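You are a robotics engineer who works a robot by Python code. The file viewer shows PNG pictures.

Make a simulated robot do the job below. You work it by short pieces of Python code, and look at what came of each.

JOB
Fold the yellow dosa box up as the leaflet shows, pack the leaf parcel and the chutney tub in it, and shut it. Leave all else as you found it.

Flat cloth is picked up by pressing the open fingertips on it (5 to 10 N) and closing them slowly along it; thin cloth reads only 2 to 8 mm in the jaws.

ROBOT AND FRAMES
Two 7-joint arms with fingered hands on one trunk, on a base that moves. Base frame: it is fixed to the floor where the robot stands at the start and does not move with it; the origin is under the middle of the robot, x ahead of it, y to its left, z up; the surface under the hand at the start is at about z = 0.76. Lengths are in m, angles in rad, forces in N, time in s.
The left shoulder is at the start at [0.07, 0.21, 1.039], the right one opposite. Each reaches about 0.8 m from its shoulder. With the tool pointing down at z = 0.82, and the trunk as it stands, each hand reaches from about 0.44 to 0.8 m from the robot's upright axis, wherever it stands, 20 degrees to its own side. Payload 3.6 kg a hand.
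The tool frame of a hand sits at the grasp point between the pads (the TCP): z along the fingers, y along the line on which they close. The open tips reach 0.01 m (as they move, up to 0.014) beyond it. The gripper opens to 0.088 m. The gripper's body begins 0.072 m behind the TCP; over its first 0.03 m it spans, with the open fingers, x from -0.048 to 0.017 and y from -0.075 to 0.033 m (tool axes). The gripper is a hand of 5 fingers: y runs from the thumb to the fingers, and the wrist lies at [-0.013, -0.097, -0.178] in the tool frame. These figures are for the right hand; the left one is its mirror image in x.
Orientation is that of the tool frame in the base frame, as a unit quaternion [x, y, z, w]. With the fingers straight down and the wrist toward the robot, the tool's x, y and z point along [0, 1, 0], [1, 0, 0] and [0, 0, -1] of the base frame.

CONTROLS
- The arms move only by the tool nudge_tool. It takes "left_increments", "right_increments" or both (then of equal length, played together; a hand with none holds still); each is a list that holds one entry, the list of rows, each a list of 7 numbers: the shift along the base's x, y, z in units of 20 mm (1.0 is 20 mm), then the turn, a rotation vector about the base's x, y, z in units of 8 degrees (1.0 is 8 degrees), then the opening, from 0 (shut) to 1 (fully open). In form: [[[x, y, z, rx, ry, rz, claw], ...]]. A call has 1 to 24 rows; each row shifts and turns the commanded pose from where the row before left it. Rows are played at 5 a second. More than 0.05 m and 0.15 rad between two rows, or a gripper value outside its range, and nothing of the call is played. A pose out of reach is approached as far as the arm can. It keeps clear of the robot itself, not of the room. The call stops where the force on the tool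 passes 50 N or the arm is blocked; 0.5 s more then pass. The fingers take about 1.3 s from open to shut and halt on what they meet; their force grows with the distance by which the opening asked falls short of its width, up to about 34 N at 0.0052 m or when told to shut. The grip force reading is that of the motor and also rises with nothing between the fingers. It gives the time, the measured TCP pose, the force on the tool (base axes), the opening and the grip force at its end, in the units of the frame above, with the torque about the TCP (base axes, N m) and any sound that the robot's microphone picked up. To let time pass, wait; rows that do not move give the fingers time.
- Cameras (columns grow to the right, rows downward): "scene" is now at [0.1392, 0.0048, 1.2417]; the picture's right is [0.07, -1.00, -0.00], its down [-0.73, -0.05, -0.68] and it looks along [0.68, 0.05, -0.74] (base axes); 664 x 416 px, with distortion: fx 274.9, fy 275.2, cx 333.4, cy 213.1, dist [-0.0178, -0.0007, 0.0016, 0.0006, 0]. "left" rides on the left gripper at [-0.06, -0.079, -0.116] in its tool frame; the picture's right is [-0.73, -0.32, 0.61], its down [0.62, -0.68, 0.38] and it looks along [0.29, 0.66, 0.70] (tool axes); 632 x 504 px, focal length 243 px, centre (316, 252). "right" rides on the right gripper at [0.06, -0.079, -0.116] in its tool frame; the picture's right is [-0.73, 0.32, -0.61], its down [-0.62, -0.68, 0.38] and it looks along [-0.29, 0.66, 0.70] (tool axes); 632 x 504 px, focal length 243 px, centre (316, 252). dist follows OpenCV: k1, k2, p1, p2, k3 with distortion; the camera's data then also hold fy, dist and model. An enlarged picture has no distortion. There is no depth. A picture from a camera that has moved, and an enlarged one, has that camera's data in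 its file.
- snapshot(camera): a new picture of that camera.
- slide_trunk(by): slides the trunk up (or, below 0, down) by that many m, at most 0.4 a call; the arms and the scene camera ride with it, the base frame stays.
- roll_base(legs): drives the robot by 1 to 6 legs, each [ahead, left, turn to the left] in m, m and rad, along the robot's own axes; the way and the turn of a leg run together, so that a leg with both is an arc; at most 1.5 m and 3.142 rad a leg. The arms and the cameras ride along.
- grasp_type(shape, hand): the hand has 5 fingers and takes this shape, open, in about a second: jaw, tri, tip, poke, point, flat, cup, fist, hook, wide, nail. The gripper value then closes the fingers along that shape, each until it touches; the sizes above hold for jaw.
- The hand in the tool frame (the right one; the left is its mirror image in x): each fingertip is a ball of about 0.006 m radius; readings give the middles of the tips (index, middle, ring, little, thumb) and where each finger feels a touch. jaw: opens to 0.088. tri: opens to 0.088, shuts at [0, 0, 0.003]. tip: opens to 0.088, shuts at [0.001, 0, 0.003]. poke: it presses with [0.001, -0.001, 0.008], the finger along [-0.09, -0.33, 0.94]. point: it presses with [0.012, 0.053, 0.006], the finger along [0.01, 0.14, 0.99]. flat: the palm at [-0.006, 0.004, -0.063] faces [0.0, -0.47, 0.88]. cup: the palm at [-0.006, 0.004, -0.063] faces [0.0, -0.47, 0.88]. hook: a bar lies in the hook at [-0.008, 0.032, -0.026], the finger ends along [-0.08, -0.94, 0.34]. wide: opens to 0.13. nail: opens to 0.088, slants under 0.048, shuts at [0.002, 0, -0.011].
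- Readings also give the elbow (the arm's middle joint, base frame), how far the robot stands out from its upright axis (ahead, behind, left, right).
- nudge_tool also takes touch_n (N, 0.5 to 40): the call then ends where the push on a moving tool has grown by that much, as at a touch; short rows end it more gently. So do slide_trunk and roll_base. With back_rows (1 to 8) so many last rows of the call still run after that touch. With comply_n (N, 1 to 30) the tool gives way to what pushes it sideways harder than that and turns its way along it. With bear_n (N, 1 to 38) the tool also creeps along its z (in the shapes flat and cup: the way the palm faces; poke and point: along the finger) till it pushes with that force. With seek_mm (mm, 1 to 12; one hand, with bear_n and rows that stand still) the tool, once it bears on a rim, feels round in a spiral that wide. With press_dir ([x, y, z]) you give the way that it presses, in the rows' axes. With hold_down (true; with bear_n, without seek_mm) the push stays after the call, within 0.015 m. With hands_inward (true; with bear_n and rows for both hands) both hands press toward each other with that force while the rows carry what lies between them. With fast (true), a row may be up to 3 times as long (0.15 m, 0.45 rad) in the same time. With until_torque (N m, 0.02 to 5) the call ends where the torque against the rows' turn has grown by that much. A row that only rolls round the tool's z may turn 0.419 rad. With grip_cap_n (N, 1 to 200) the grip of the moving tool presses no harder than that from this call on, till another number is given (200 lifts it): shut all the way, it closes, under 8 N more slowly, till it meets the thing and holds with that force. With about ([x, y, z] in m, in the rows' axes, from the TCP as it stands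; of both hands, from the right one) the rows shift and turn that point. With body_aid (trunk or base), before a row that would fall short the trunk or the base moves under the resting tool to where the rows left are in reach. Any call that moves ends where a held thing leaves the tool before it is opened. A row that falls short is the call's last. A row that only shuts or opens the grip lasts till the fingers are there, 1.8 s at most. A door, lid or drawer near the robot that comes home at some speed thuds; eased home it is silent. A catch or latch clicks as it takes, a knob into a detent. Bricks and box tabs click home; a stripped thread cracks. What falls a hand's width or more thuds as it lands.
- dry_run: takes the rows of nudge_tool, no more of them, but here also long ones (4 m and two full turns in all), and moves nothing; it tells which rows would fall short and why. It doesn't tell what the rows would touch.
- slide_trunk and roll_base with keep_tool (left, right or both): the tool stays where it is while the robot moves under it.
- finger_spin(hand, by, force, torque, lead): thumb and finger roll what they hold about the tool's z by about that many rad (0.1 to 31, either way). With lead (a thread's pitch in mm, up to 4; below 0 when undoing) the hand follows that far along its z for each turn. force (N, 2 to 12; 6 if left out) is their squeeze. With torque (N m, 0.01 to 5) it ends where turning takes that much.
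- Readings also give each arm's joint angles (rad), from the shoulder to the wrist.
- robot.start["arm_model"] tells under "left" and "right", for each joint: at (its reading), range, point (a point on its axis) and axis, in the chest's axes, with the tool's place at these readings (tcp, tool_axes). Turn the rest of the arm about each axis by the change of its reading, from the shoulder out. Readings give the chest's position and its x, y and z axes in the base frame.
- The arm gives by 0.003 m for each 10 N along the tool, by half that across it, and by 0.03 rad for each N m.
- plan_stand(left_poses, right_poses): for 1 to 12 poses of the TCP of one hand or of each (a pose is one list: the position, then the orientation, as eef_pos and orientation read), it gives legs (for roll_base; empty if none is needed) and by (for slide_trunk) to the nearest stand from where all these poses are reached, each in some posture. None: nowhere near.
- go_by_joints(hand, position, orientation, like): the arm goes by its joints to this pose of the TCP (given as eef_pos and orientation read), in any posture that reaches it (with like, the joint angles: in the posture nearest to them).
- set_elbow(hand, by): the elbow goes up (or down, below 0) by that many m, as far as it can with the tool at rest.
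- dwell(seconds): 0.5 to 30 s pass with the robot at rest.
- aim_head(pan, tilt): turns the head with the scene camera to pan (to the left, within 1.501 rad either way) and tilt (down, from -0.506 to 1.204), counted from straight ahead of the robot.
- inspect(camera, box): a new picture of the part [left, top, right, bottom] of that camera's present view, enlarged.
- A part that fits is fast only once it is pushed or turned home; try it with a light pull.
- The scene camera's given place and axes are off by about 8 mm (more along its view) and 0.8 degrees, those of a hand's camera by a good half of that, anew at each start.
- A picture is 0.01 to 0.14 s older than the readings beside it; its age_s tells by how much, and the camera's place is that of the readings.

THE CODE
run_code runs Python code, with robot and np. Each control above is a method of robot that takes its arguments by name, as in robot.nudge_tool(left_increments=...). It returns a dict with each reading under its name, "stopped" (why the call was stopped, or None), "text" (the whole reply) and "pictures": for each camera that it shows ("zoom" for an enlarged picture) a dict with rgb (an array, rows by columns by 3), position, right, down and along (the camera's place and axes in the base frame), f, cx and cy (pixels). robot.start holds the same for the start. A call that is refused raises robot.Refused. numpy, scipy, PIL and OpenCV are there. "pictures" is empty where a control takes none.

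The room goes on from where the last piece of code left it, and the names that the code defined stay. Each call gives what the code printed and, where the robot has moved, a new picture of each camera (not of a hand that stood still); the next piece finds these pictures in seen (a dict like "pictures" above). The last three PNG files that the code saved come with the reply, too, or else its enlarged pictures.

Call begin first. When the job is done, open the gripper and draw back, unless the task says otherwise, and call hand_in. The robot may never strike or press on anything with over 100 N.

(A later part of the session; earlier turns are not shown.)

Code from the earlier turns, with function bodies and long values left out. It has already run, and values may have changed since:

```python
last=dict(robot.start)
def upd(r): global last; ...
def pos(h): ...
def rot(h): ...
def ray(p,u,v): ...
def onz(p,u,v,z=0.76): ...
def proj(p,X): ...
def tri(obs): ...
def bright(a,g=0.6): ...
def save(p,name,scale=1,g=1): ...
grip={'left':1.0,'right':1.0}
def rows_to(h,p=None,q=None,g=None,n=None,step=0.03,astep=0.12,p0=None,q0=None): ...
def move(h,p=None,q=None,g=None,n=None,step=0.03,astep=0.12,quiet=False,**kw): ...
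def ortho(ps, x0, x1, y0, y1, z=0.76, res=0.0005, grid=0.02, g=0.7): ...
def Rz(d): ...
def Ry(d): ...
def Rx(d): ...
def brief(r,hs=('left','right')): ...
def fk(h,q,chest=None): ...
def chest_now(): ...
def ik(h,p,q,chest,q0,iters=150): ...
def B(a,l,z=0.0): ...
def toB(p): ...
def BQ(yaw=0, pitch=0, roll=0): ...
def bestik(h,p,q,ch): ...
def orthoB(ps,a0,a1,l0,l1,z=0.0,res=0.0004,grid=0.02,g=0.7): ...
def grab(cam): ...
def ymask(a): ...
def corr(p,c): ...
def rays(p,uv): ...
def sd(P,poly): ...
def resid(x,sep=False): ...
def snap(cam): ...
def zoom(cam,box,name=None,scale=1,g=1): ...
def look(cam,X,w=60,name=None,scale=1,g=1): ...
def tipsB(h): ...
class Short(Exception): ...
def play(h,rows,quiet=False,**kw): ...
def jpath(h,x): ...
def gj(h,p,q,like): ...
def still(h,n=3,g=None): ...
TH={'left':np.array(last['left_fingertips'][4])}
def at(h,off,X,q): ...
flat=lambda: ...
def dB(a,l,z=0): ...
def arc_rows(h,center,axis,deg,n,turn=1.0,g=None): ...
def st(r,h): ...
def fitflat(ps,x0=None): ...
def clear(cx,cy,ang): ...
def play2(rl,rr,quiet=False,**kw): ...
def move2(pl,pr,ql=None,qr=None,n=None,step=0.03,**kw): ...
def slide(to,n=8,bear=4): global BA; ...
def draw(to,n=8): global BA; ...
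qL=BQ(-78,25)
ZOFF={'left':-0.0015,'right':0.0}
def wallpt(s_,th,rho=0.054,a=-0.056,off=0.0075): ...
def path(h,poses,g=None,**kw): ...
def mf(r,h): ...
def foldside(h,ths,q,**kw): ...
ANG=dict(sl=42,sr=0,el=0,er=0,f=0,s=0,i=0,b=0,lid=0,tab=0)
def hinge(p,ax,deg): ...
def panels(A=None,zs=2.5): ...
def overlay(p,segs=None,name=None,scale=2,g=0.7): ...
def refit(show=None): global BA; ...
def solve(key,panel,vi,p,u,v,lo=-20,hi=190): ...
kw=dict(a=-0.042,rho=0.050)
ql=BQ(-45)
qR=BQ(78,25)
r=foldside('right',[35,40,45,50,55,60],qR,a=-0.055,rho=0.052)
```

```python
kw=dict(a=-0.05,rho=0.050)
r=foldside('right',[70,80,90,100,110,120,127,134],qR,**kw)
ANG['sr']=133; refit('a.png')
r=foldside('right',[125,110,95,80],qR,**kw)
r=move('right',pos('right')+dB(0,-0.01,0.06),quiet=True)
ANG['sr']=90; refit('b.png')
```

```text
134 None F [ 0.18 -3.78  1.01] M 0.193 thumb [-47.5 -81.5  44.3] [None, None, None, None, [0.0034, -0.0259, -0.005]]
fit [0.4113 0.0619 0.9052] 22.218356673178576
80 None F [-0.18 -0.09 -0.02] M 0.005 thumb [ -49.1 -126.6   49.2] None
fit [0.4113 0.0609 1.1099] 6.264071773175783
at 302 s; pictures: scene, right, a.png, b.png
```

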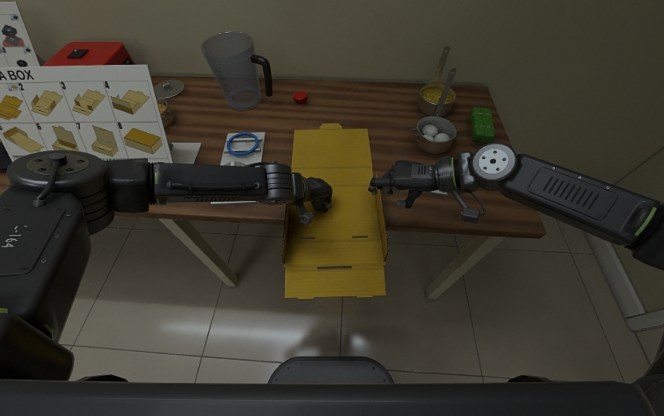

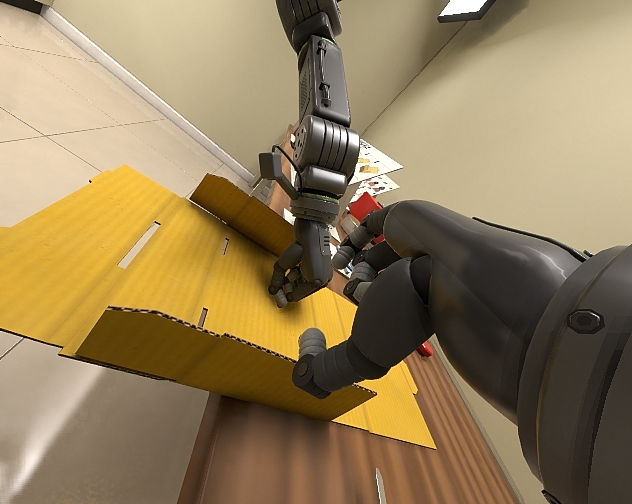

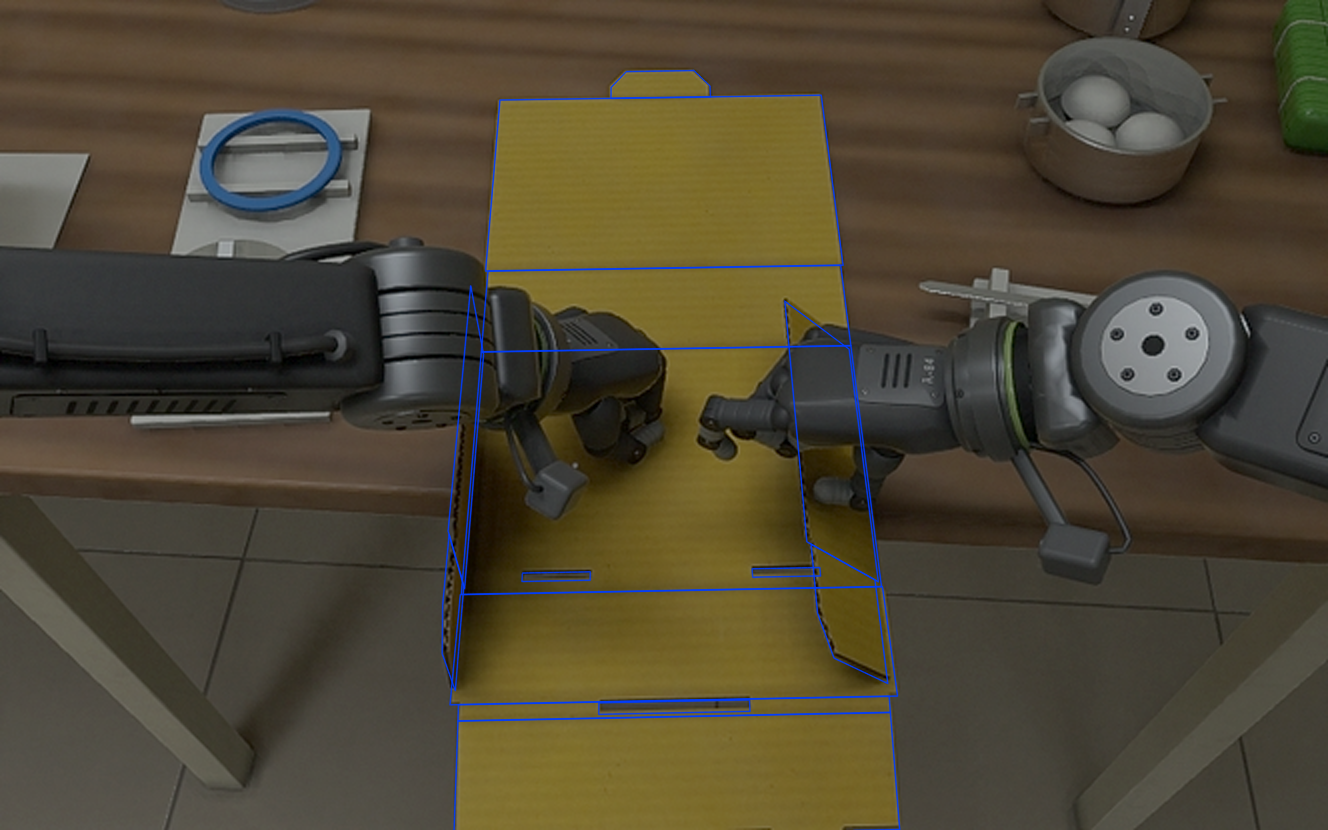

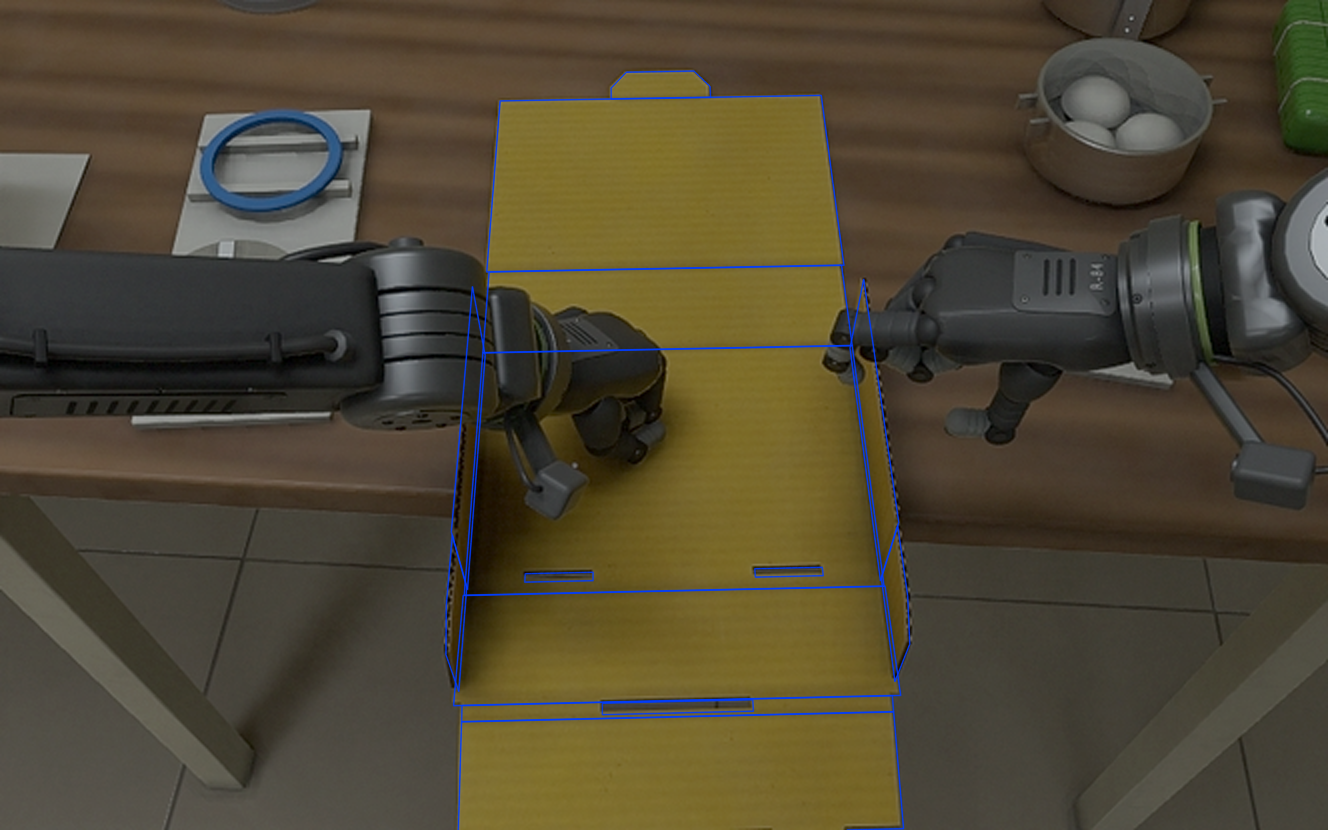

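```python
r=move('left',pos('left')+[0,0,0.02],step=0.01,quiet=True)
r=move('left',pos('left')+[0,0,0.11],quiet=True)
r=move('right',pos('right')+[0,-0.03,0.04],quiet=True)
r=upd(robot.roll_base(legs=[[-0.11,0,0]])); print(r['robot x, y, heading'],r['chest position'])
r=upd(robot.aim_head(pan=0.0,tilt=0.85))
r=upd(robot.grasp_type(shape='point',hand='right')); grip['right']=1.0; print(r['right_fingertips'])
PT={'right':np.array(r['right_fingertips'][0])}
refit()
def hold(h,a,l,yaw,N=12):
    q=BQ(yaw)
    r=move(h,B(a,l,0.11),q,quiet=True)
    r=move(h,B(a,l,0.0),q,step=0.02,quiet=True)
    r=move(h,B(a,l,-0.02),n=8,touch_n=3,quiet=True)
    r=play(h,still(h,6),bear_n=N,hold_down=True,press_dir=[0,0,-1]); return r
hold('left',0.03,0.03,-45,10)
refit('a.png')
def earpt(s_,ph,rho=0.045,z=0.024,off=0.0075):
    t=np.radians(ph)   # ear direction: (-cos, -s sin); outer normal: (-sin, s cos)
    return B(-0.0765-rho*np.cos(t)-off*np.sin(t),s_*(0.1112-rho*np.sin(t)+off*np.cos(t)),z)
def earq(s_,ph): return BQ(-s_*(45-ph*0.48),15)
for ph in (0,45,90,135):
    q=earq(-1,ph); p=at('right',PT['right'],earpt(-1,ph),q); x,e,m,pts=ik('right',p,q,chest_now(),last['right_joint angles']); print(ph,x.round(2),round(e,4),round(m,2),pts[3])
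```

```text
[-0.1999, 0.0711, 0.004] [-0.1993, 0.0677, 1.1406]
[[0.0125, 0.0556, -0.0009], [-0.0079, -0.0055, -0.0428], [-0.0209, -0.0085, -0.049], [-0.0316, -0.0087, -0.0517], [0.0196, 0.032, -0.0199]]
fit [0.4126 0.0606 1.1885] 1.4154747147372926
t=317.1 stop=None
 left p=[0.4408 0.0914 0.7518] q=[0.921 0.39  0.003 0.005] F=[-2.2, 2.6, 9.8] w=0.0000 gf=0.0
  | left_mean force: [-1.33, 1.81, 6.99]
  | left_still pressing with: 10
  | left_touch: [-, -, -, -, [-0.0131, 0.0147, -0.0109]]
  | right_mean force: [0.07, 0.24, -0.16]
fit [0.4133 0.0602 1.1803] 1.5869664998548698
0 [ 0.7   1.11 -1.26  1.93  0.97 -0.35  0.1 ] 0.0 0.58 [-0.0218 -0.4043  1.0206]
45 [ 0.41  0.9  -1.01  2.1   0.17 -0.82  0.87] 0.0 0.41 [-0.0331 -0.3662  0.9513]
90 [ 0.15  0.39 -0.67  2.04 -0.2  -1.21  0.77] 0.0 0.21 [-0.0662 -0.2412  0.8531]
135 [ 0.07 -0.14 -0.42  1.83 -0.68 -1.24  0.71] 0.0 0.17 [-0.0847 -0.0882  0.8372]
at 317 s; pictures: scene, right, left, a.png
```

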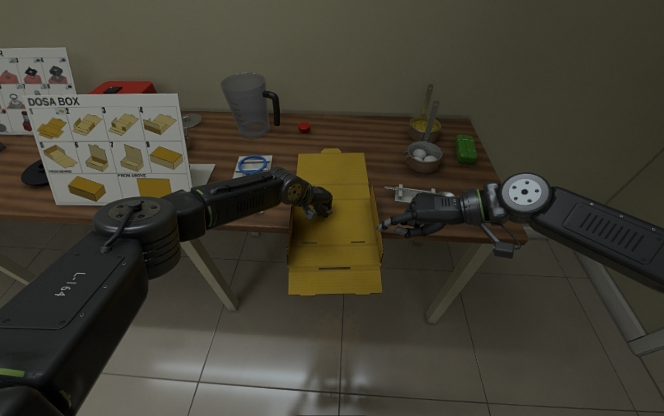

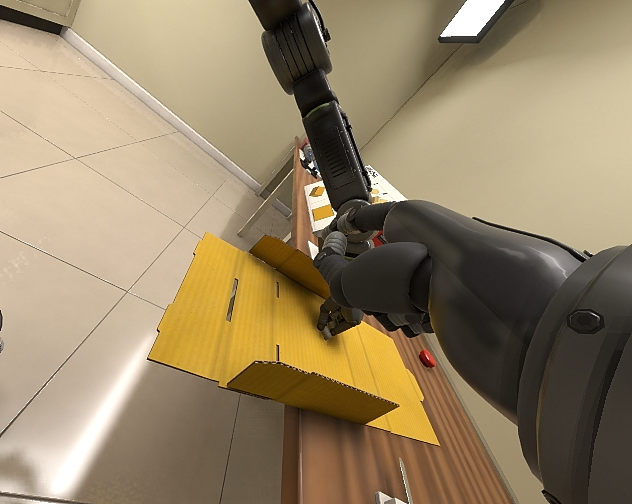

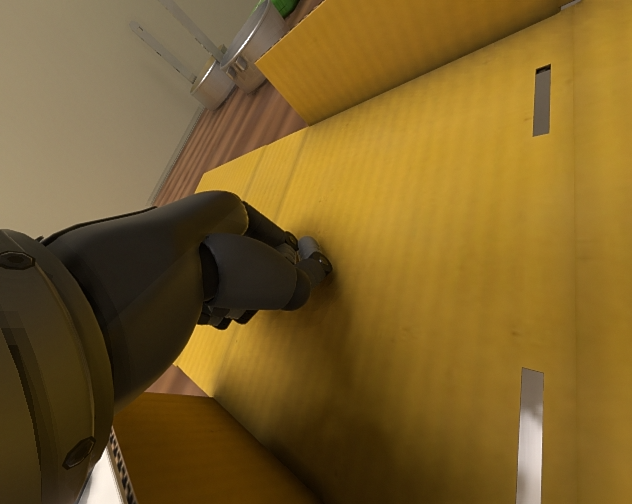

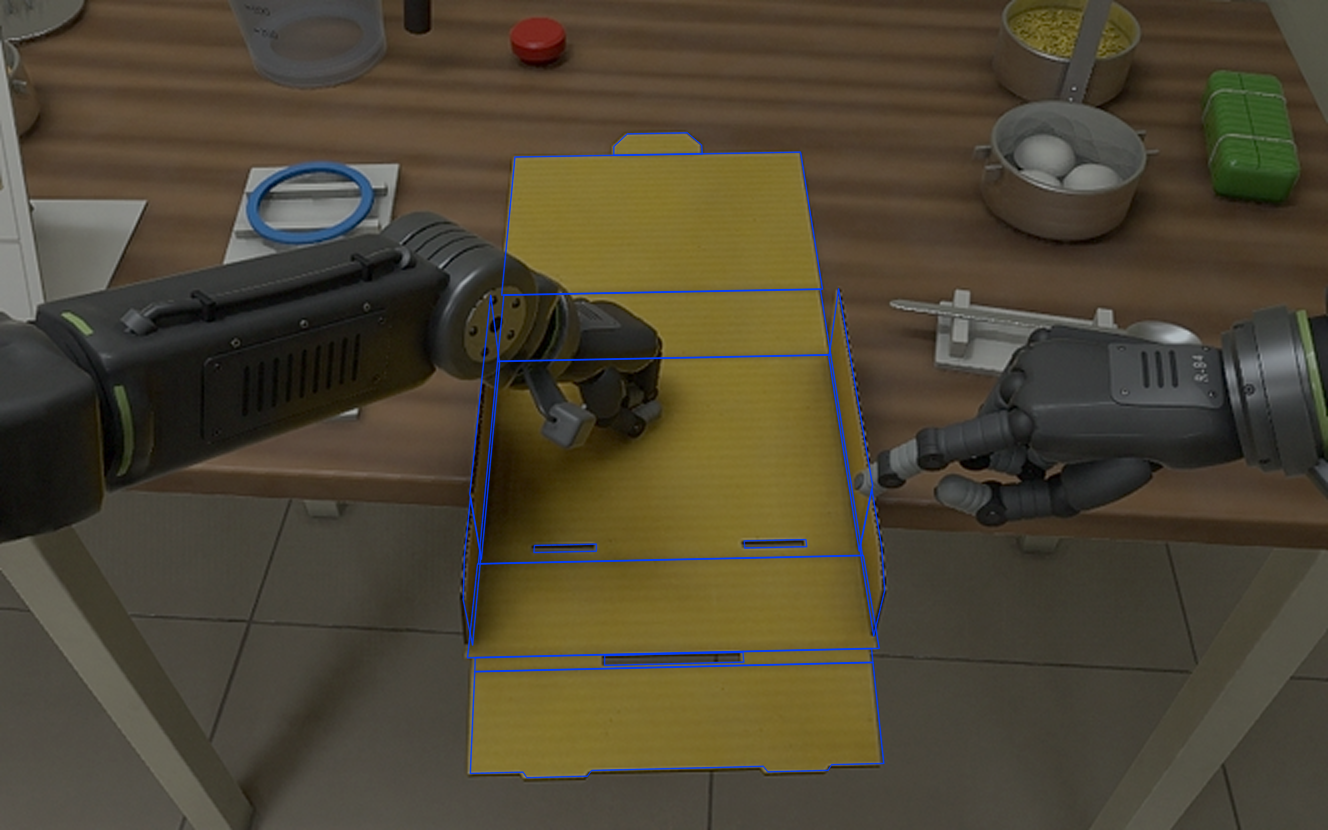

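```python
def earq(s_,ph): return BQ(-s_*(45-ph*0.39),12)
def foldear(h,phs,**kw):
    s_=1 if h=='left' else -1
    r=path(h,[(at(h,PT[h],earpt(s_,t,**kw)+[0,0,ZOFF[h]],earq(s_,t)),earq(s_,t)) for t in phs],tail=3)
    print(phs[-1],r['stopped'],'F',mf(r,h),'index',tipsB(h)[0].round(1),r.get(h+'_touch'),r[h+'_joint angles']); return r
q=earq(-1,0)
r=move('right',at('right',PT['right'],B(-0.125,-0.15,0.10),q),q,quiet=True)
r=move('right',at('right',PT['right'],B(-0.122,-0.135,0.024),q),q,step=0.02,quiet=True)
r=foldear('right',[0,10,20,30,40]); ANG['er']=40; refit('a.png')
r=foldear('right',[50,60,70,80,90]); ANG['er']=90; refit('b.png')
```

```text
40 None F [-0.62 -1.03 -0.24] index [-117.1  -89.7   24. ] [[0.0159, 0.0573, 0.0046], None, None, None, None] [0.646, 0.993, -1.222, 2.093, 0.339, -0.731, 0.824]
fit [0.4129 0.0602 1.154 ] 1.9652834507082941
90 None F [-0.82 -0.18 -0.05] index [-87.5 -69.8  22.2] [[0.0082, 0.0568, 0.005], None, None, None, None] [0.574, 0.733, -1.148, 2.061, 0.065, -1.154, 1.121]
fit [0.4135 0.0598 1.2263] 10.365071771760896
at 325 s; pictures: scene, right, a.png, b.png
```

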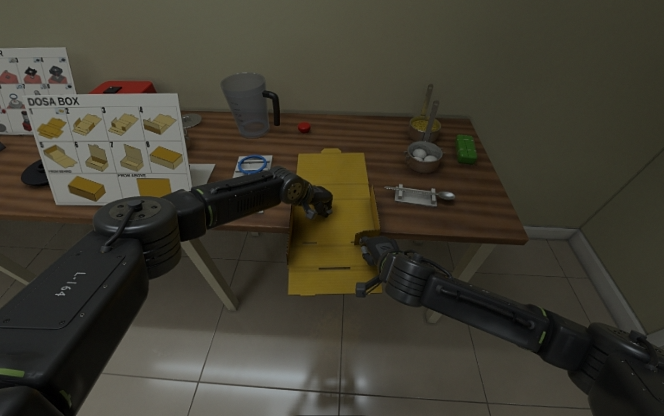

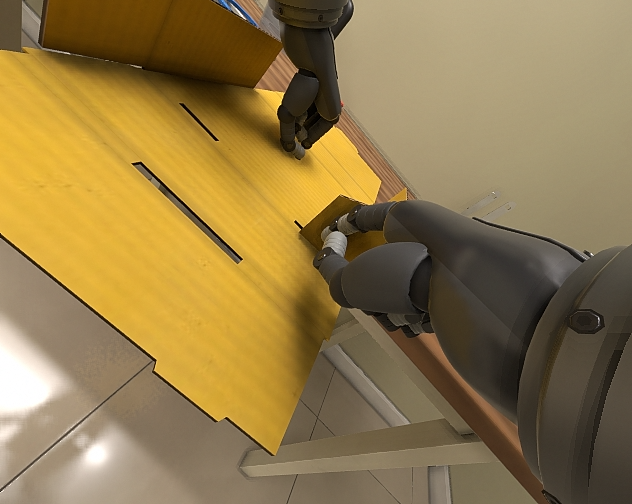

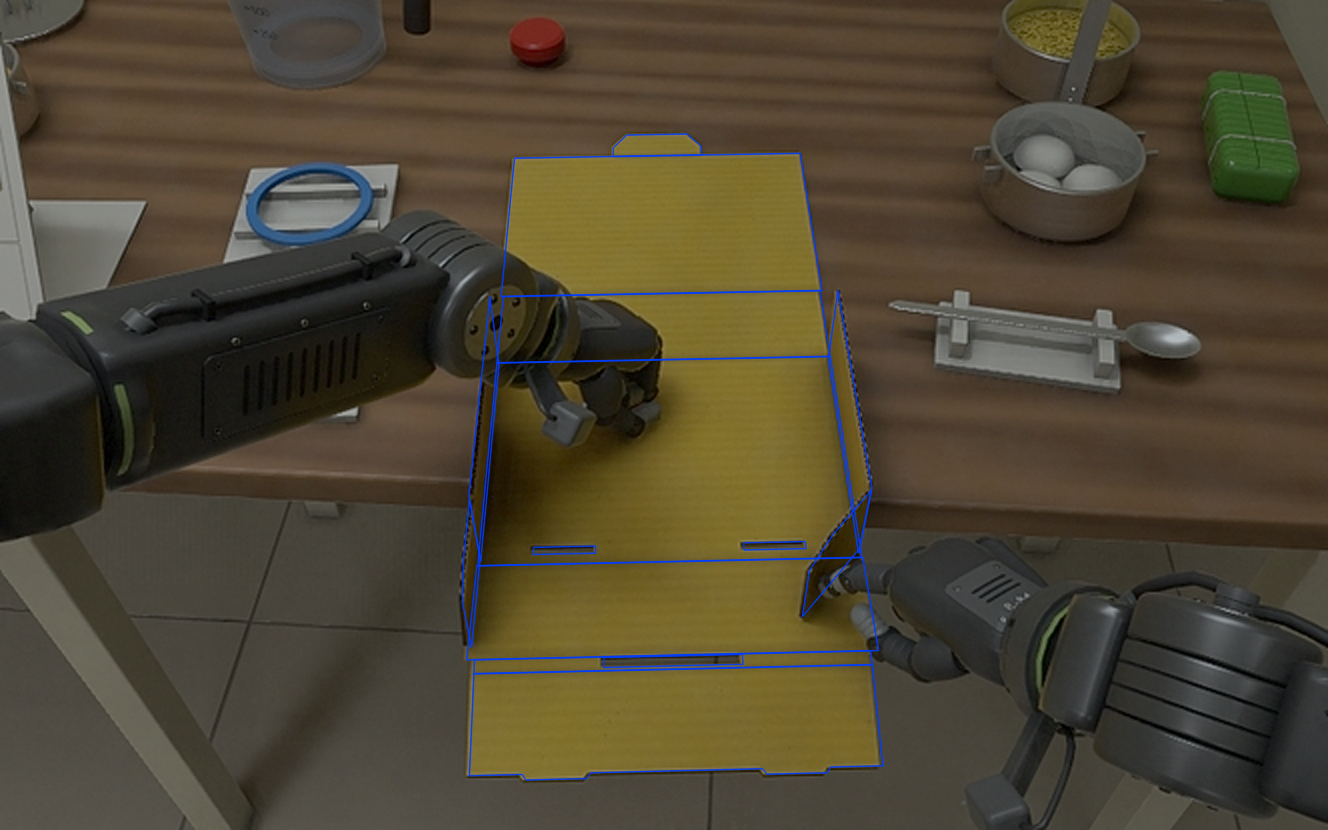

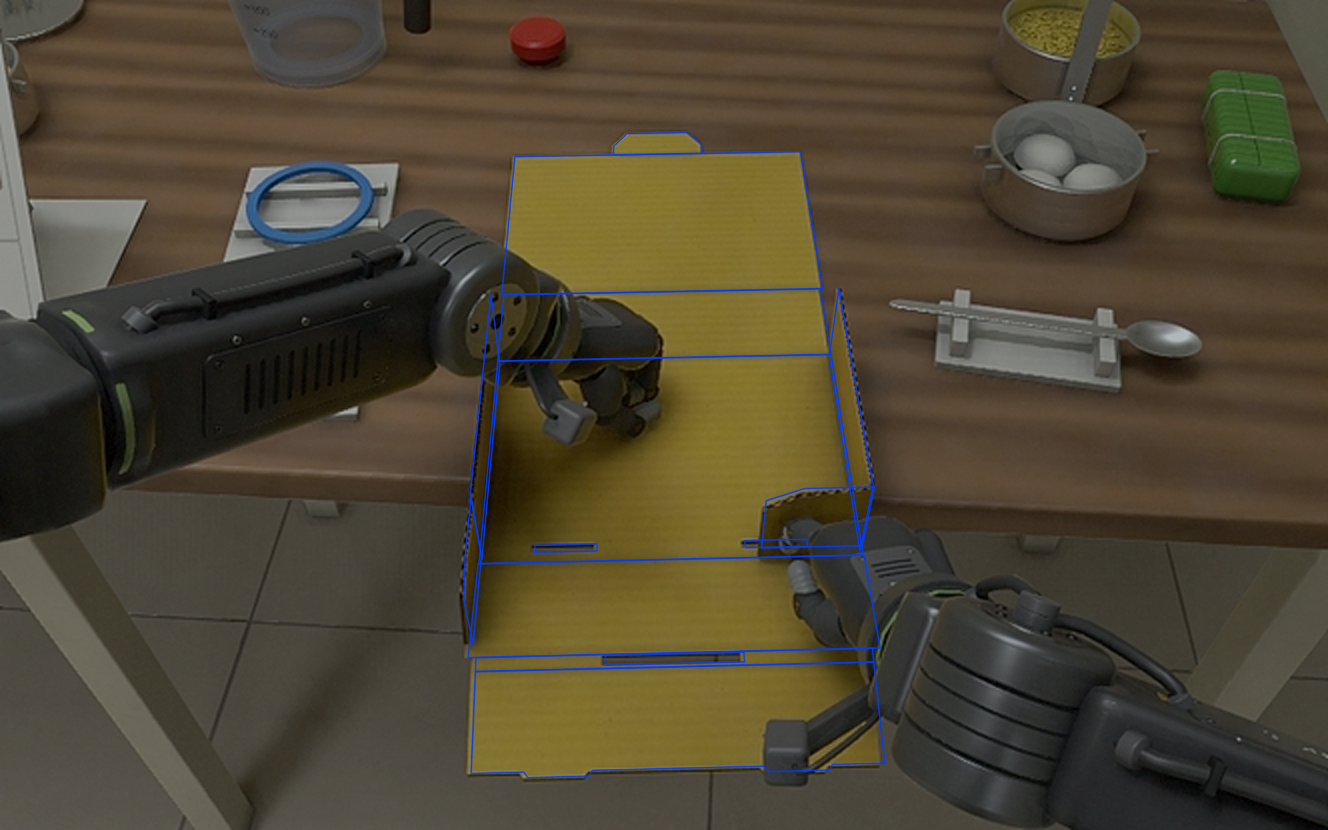

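```python
r=foldear('right',[100,110,120,128,135]); ANG['er']=132; refit('a.png')
r=foldear('right',[120,100,80,65]); ANG['er']=90
r=move('right',pos('right')+dB(-0.01,-0.02,0.08),quiet=True)
refit('b.png')
```

```text
135 None F [-1.04  0.27  0.41] index [-52.9 -73.9  22.2] [[0.0091, 0.0612, 0.0041], None, None, None, None] [0.581, 0.531, -1.101, 1.92, -0.056, -1.408, 1.253]
fit [0.4132 0.0599 1.2342] 19.32399546843668
65 None F [-0.32 -0.1   0.21] index [-103.3  -78.3   22.7] None [0.586, 0.864, -1.162, 2.1, 0.178, -0.962, 0.991]
fit [0.4129 0.0607 1.0588] 2.1069028903252516
at 330 s; pictures: scene, right, a.png, b.png
```

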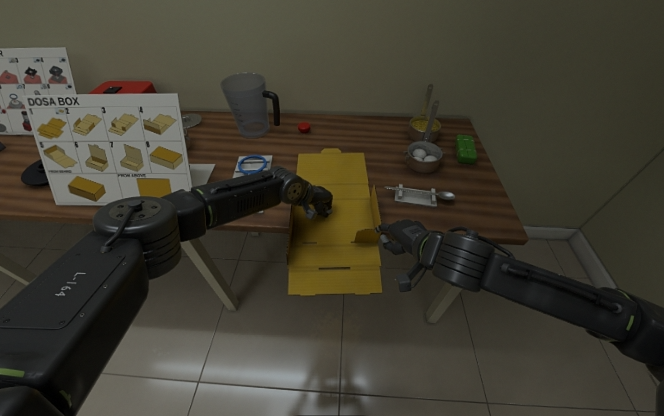

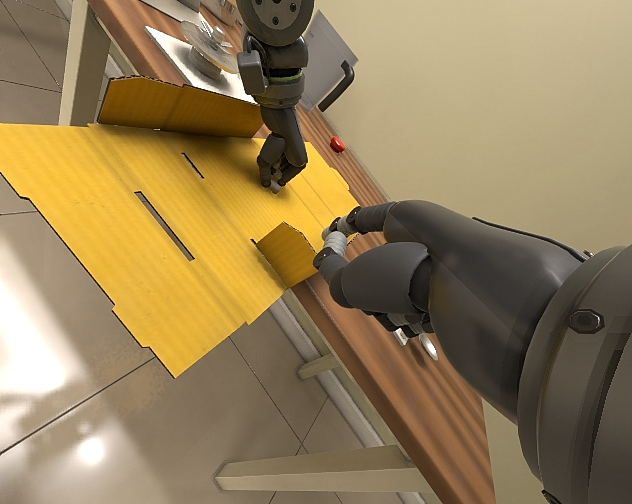

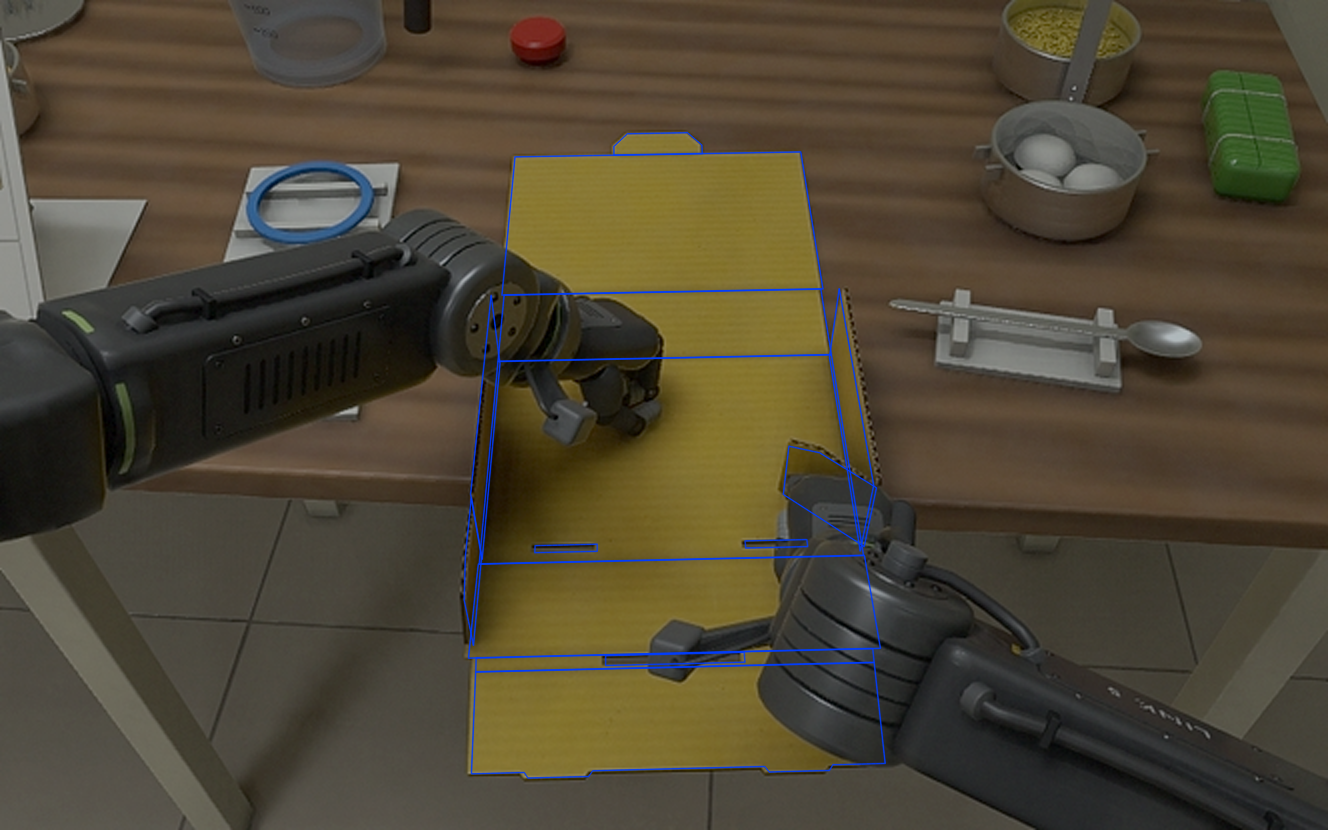

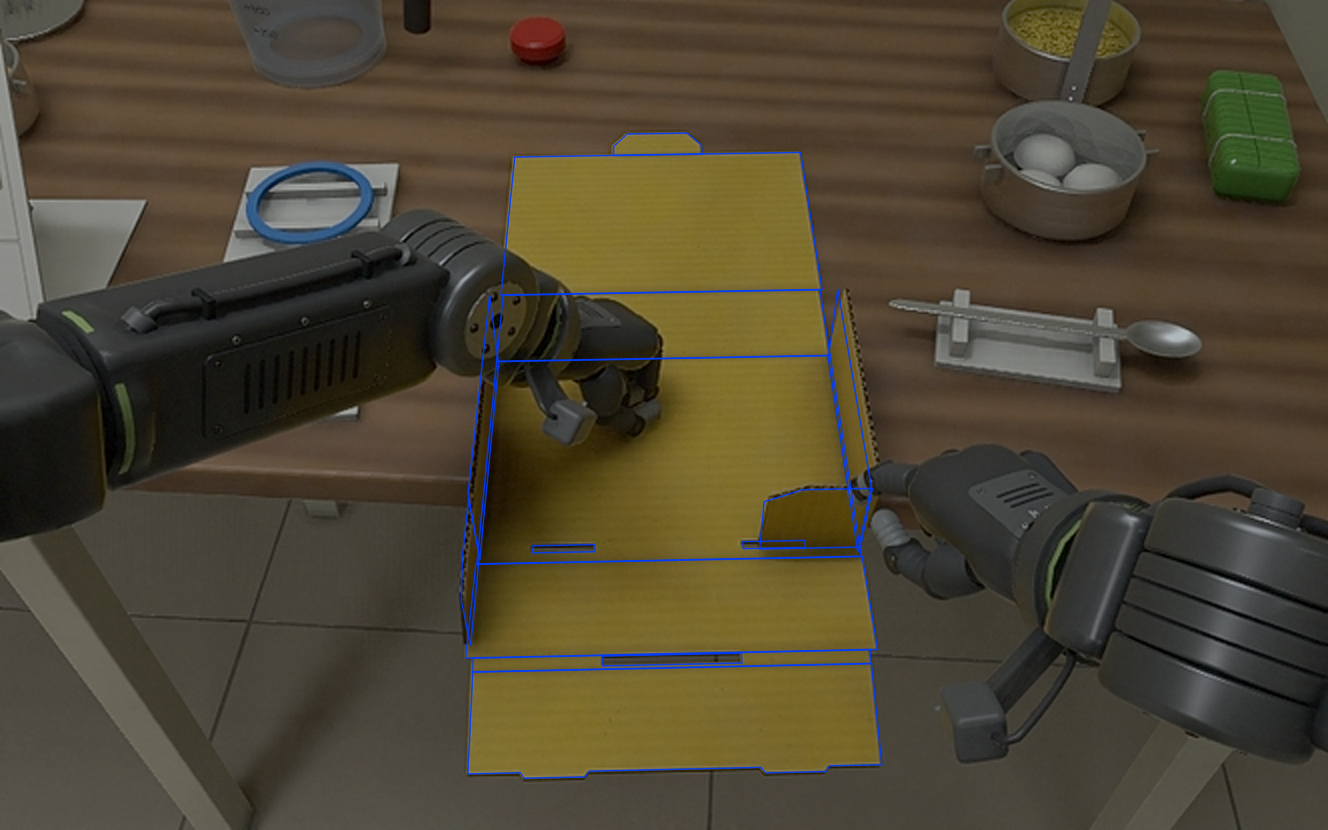

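```python
ANG.update(sr=87,er=88)
r=move('left',pos('left')+[0,0,0.02],step=0.01,quiet=True)
r=move('left',pos('left')+[0,0,0.11],quiet=True)
PT['left']=np.array([-0.0125,0.0556,-0.0009])
q=earq(1,0)
r=move('left',at('left',PT['left'],B(-0.125,0.15,0.11),q),q,quiet=True)
r=upd(robot.grasp_type(shape='point',hand='left')); grip['left']=1.0; print(r['left_fingertips']); PT['left']=np.array(r['left_fingertips'][0])
r=move('right',pos('right')+[0,0,0.03],quiet=True)
r=upd(robot.grasp_type(shape='fist',hand='right')); grip['right']=1.0
hold('right',0.03,-0.025,45,10)
refit()
r=move('left',at('left',PT['left'],B(-0.122,0.135,0.023),q),q,step=0.02,quiet=True)
r=foldear('left',[0,10,20,30,40,50,60,70,80,90]); ANG['el']=90; refit('a.png')
```

```text
[[-0.0113, 0.0544, -0.0009], [0.008, -0.0057, -0.0433], [0.0212, -0.0076, -0.0501], [0.031, -0.0095, -0.0506], [-0.0149, 0.0285, -0.022]]
t=346.9 stop=None
 right p=[0.4445 0.0369 0.7523] q=[ 0.372  0.928  0.005 -0.001] F=[-2.8, -2.6, 9.4] w=0.0806 gf=0.0
  | left_mean force: [-0.27, 0.17, 0.27]
  | right_mean force: [-1.95, -1.52, 7.67]
  | right_still pressing with: 10
  | right_touch: [-, -, -, -, [0.0131, 0.0139, -0.0109]]
fit [0.4134 0.061  1.1017] 1.8652053445722663
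90 None F [-0.85  0.16 -0.28] index [-84.6  65.4  20.2] [[-0.0091, 0.0591, 0.004], None, None, None, None] [0.735, 0.675, -1.351, 2.025, 0.047, -1.227, 1.29]
fit [0.4132 0.0617 0.9311] 29.87567389023362
at 352 s; pictures: scene, right, left, a.png
```

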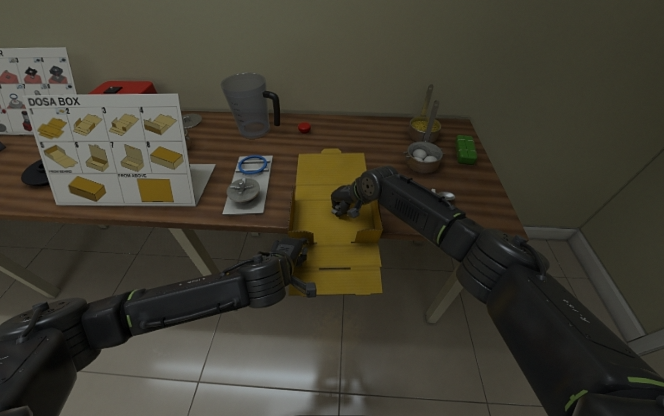

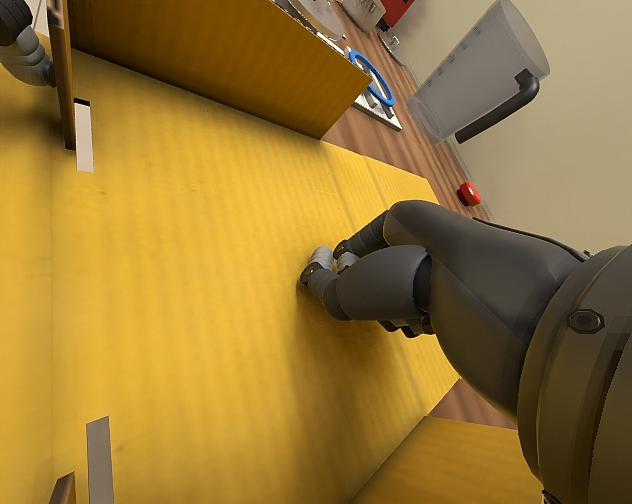

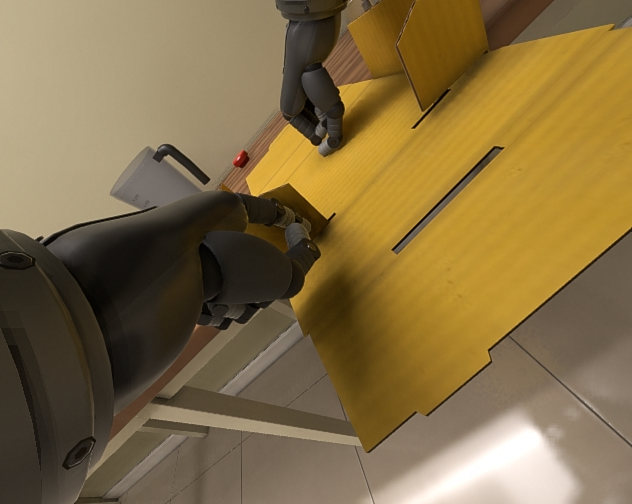

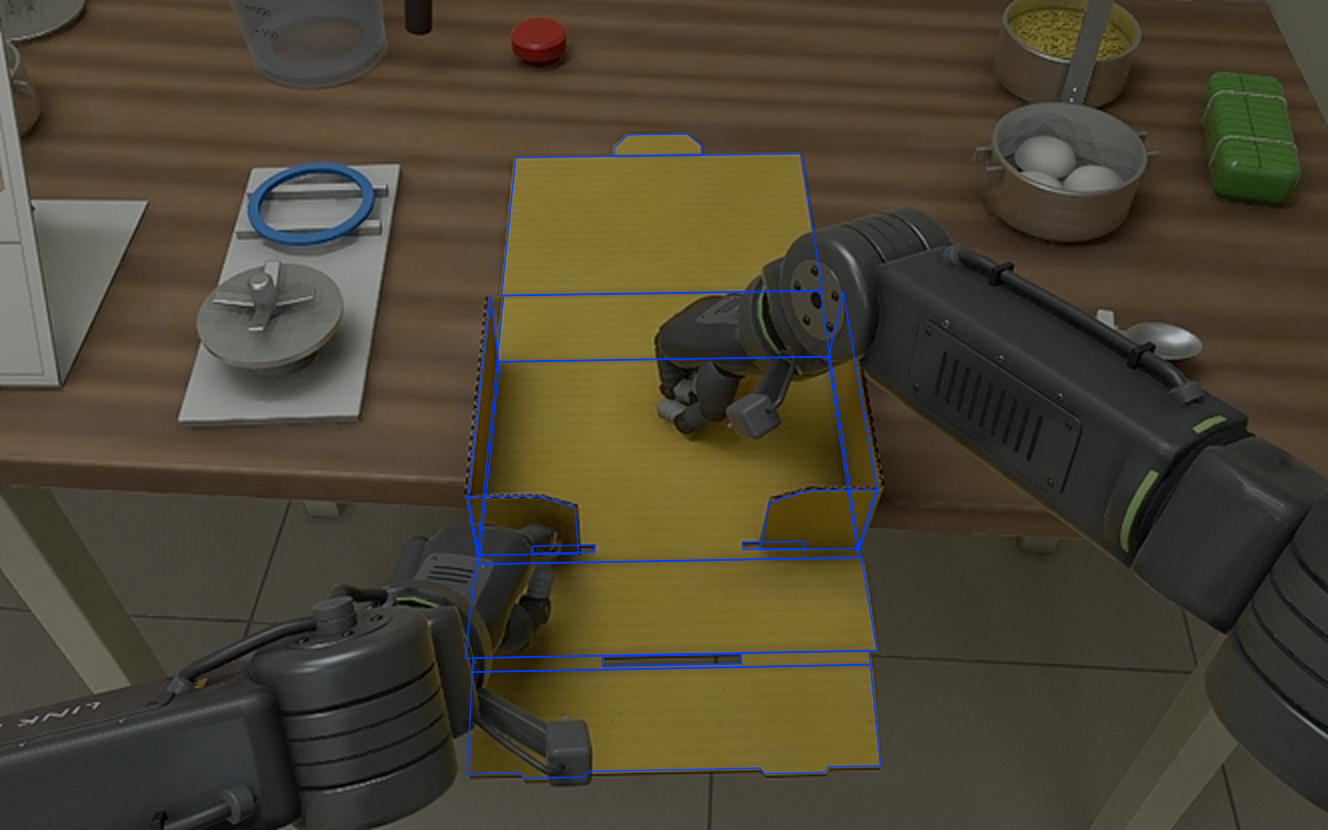

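```python
r=foldear('left',[100,110,120,127,133]); ANG['el']=132; refit()
r=foldear('left',[120,100,80,65]); ANG['el']=90
r=move('left',pos('left')+dB(-0.02,0.05,0.10),quiet=True)
refit(); overlay(look('scene',B(-0.03,0,0.03),70),None,'a.png')
```

```text
133 None F [-0.86 -0.93 -0.12] index [-53.   70.9  20.6] [[-0.0082, 0.0578, 0.0045], None, None, None, None] [1.225, 0.494, -1.876, 1.887, 0.246, -1.414, 1.859]
fit [0.4128 0.0618 0.9798] 43.623078781758565
65 None F [-0.21 -0.37  0.  ] index [-103.6   74.5   21.4] None [1.309, 0.759, -2.037, 2.098, 0.059, -1.012, 1.684]
fit [0.413  0.0609 1.1649] 12.145631212671866
at 357 s; pictures: scene, left, a.png
```

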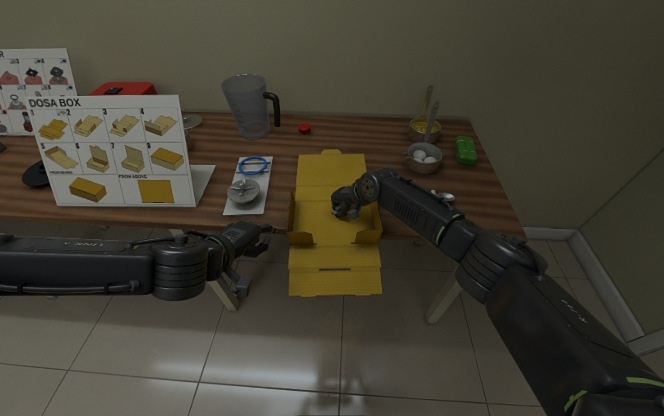

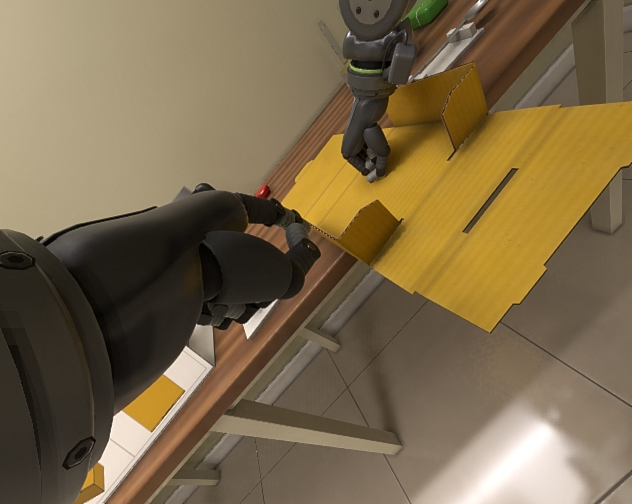

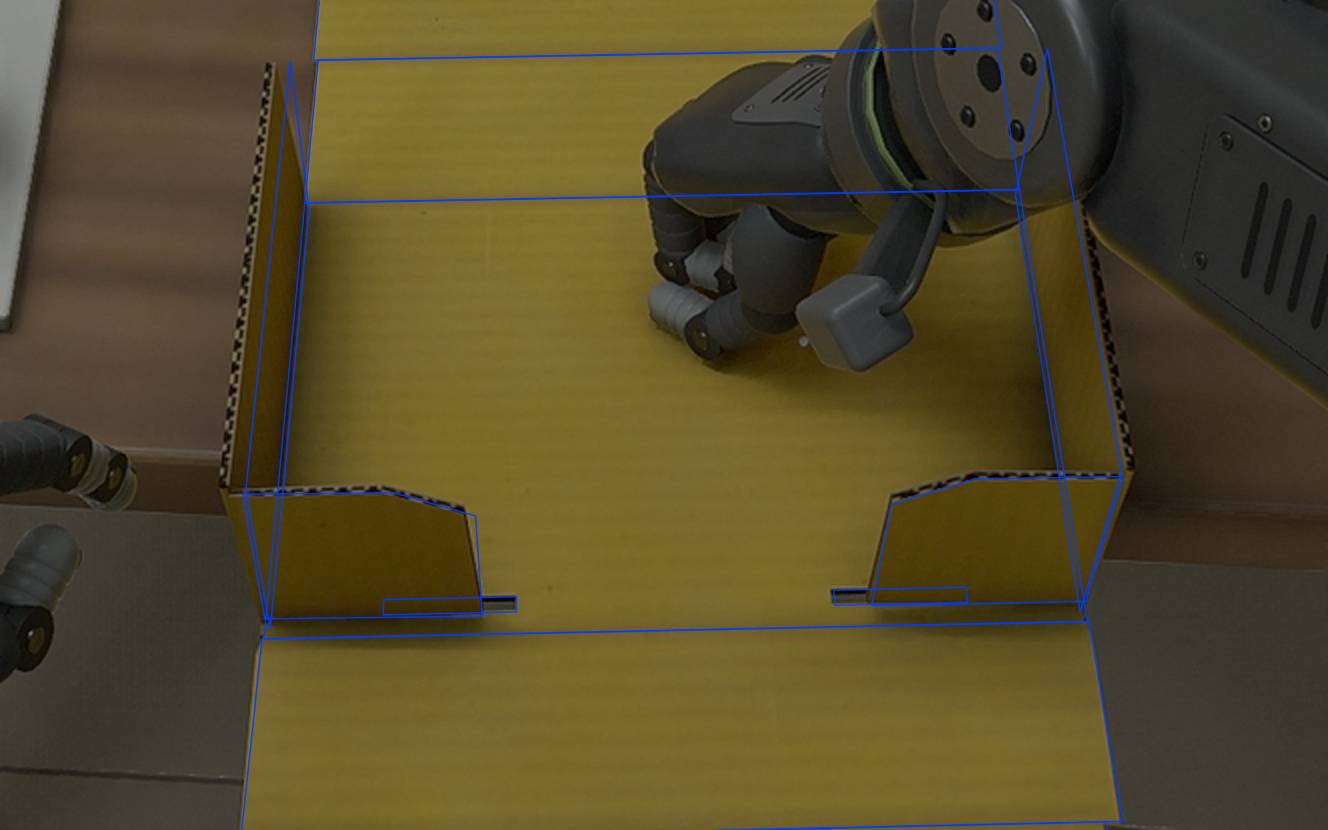

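```python
ANG.update(sl=87,sr=86,el=88,er=88)
def jawpose(T,F,l):
    T=np.array(T,float);F=np.array(F,float); d=F-T; pitch=np.degrees(np.arctan2(d[1],d[0])); w=np.linalg.norm(d)-12.4
    q=BQ(0,pitch); mid=(T+F)/2
    return B(mid[0]/1000,l,mid[1]/1000)-q.apply([0,0,0.003]),q,w/88
kp=[('left',at('left',TH['left'],B(-0.22,0.02,-0.01),BQ(-15,25)),BQ(-15,25)),('left',at('left',TH['left'],B(-0.08,0.02,0.115),BQ(-15,25)),BQ(-15,25))]
for T,F in [((-200,35),(-156,77)),((-88,40),(-37,70)),((-88,40),(-48,36)),((-88,33),(-64.5,27.6))]:
    p,q,g=jawpose(T,F,0.02); kp.append(('left',p,q))
kp.append(('right',B(0.045,-0.055,-0.01),BQ(78)))
for st_ in [(-0.14,0.07,0,1.14),(-0.14,0.0,0,1.14),(-0.15,-0.02,0,1.10),(-0.12,-0.03,12,1.12),(-0.14,-0.08,15,1.10)]:
    ch=(np.array([st_[0],st_[1],st_[3]]),Rz(st_[2]).as_matrix()); print(st_)
    res=[ik(h,p,q,ch,last[h+'_joint angles'],80) for h,p,q in kp]
    print('   ',['%.3f/%.2f'%x[1:3] for x in res]); print('   ',[(ch[1].T@(x[3][3]-ch[0])).round(2).tolist() for x in res])
```

```text
(-0.14, 0.07, 0, 1.14)
    ['0.000/0.31', '0.000/0.08', '0.000/0.39', '0.000/0.23', '0.000/0.18', '0.000/0.23', '0.000/0.39']
    [[0.08, 0.31, -0.29], [0.32, 0.34, -0.12], [-0.0, 0.24, -0.3], [0.13, 0.23, -0.3], [0.36, 0.29, -0.04], [0.36, 0.28, -0.04], [0.33, -0.28, -0.14]]
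(-0.14, 0.0, 0, 1.14)
    ['0.000/0.27', '0.000/0.21', '0.000/0.25', '0.000/0.15', '0.000/0.19', '0.000/0.23', '0.000/0.43']
    [[0.12, 0.4, -0.24], [0.28, 0.41, -0.11], [-0.0, 0.31, -0.28], [0.17, 0.34, -0.26], [0.33, 0.36, -0.05], [0.34, 0.35, -0.05], [0.34, -0.22, -0.14]]
(-0.15, -0.02, 0, 1.1)
    ['0.000/0.14', '0.000/0.24', '0.000/0.11', '0.000/0.04', '0.000/0.21', '0.000/0.24', '0.000/0.40']
    [[0.14, 0.42, -0.21], [0.28, 0.42, -0.07], [0.0, 0.32, -0.28], [0.21, 0.38, -0.22], [0.33, 0.37, -0.02], [0.33, 0.37, -0.01], [0.35, -0.21, -0.12]]
(-0.12, -0.03, 12, 1.12)
    ['0.000/0.24', '0.000/0.30', '0.000/0.20', '0.000/0.14', '0.000/0.24', '0.000/0.27', '0.000/0.51']
    [[0.16, 0.4, -0.23], [0.31, 0.37, -0.1], [0.04, 0.34, -0.28], [0.23, 0.33, -0.23], [0.36, 0.31, -0.04], [0.36, 0.3, -0.03], [0.31, -0.34, -0.14]]
(-0.14, -0.08, 15, 1.1)
    ['0.000/0.22', '0.000/0.43', '0.000/0.15', '0.000/0.21', '0.000/0.30', '0.000/0.30', '0.000/0.49']
    [[0.2, 0.42, -0.18], [0.31, 0.39, -0.08], [0.11, 0.38, -0.25], [0.27, 0.36, -0.17], [0.35, 0.33, -0.03], [0.36, 0.32, -0.02], [0.32, -0.32, -0.13]]
at 357 s; pictures: none, as the robot has not moved
```

```python
r=move('right',pos('right')+[0,0,0.02],step=0.01,quiet=True)
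r=move('right',B(-0.06,-0.06,0.20),BQ(55),quiet=True) if False else move('right',pos('right')+[0,0,0.12],quiet=True)
r=move('right',B(-0.07,-0.10,0.20),BQ(55),quiet=True)
r=move('left',B(-0.16,0.16,0.19),BQ(-25,12),quiet=True)
def goto(x,y,deg):
    hx,hy,hh=last['robot x, y, heading']
    d=Rz(-np.degrees(hh)).apply([x-hx,y-hy,0]); legs=[[float(d[0]),float(d[1]),0.0]]
    if abs(np.radians(deg)-hh)>0.02: legs.append([0,0,float(np.radians(deg)-hh)])
    r=upd(robot.roll_base(legs=legs)); print(r['stopped'],r['robot x, y, heading'],r['chest position']); return r
goto(-0.14,-0.05,12)
r=upd(robot.slide_trunk(by=-0.03))
r=upd(robot.aim_head(pan=0.0,tilt=0.85))
r=upd(robot.grasp_type(shape='nail',hand='left')); r=move('left',g=0.52,n=4,quiet=True)
refit()
hold('right',0.045,-0.05,78,14)
refit('a.png')
```

```text
None [-0.1399, -0.0493, 0.205] [-0.1406, -0.0479, 1.1411]
fit [0.4123 0.0613 1.2304] 1.6999480751460143
t=377.3 stop=None
 right p=[0.4594 0.0148 0.7517] q=[0.093 0.996 0.005 0.   ] F=[-1.9, -5.5, 16.0] w=0.0806 gf=0.0
  | left_mean force: [-0.05, 0.07, -0.05]
  | right_mean force: [-1.22, -4.25, 11.17]
  | right_still pressing with: 14
  | right_touch: [-, -, -, -, [0.0127, 0.0152, -0.0118]]
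fit [0.4123 0.0622 1.207 ] 14.616111546902786
at 377 s; pictures: scene, right, left, a.png
```

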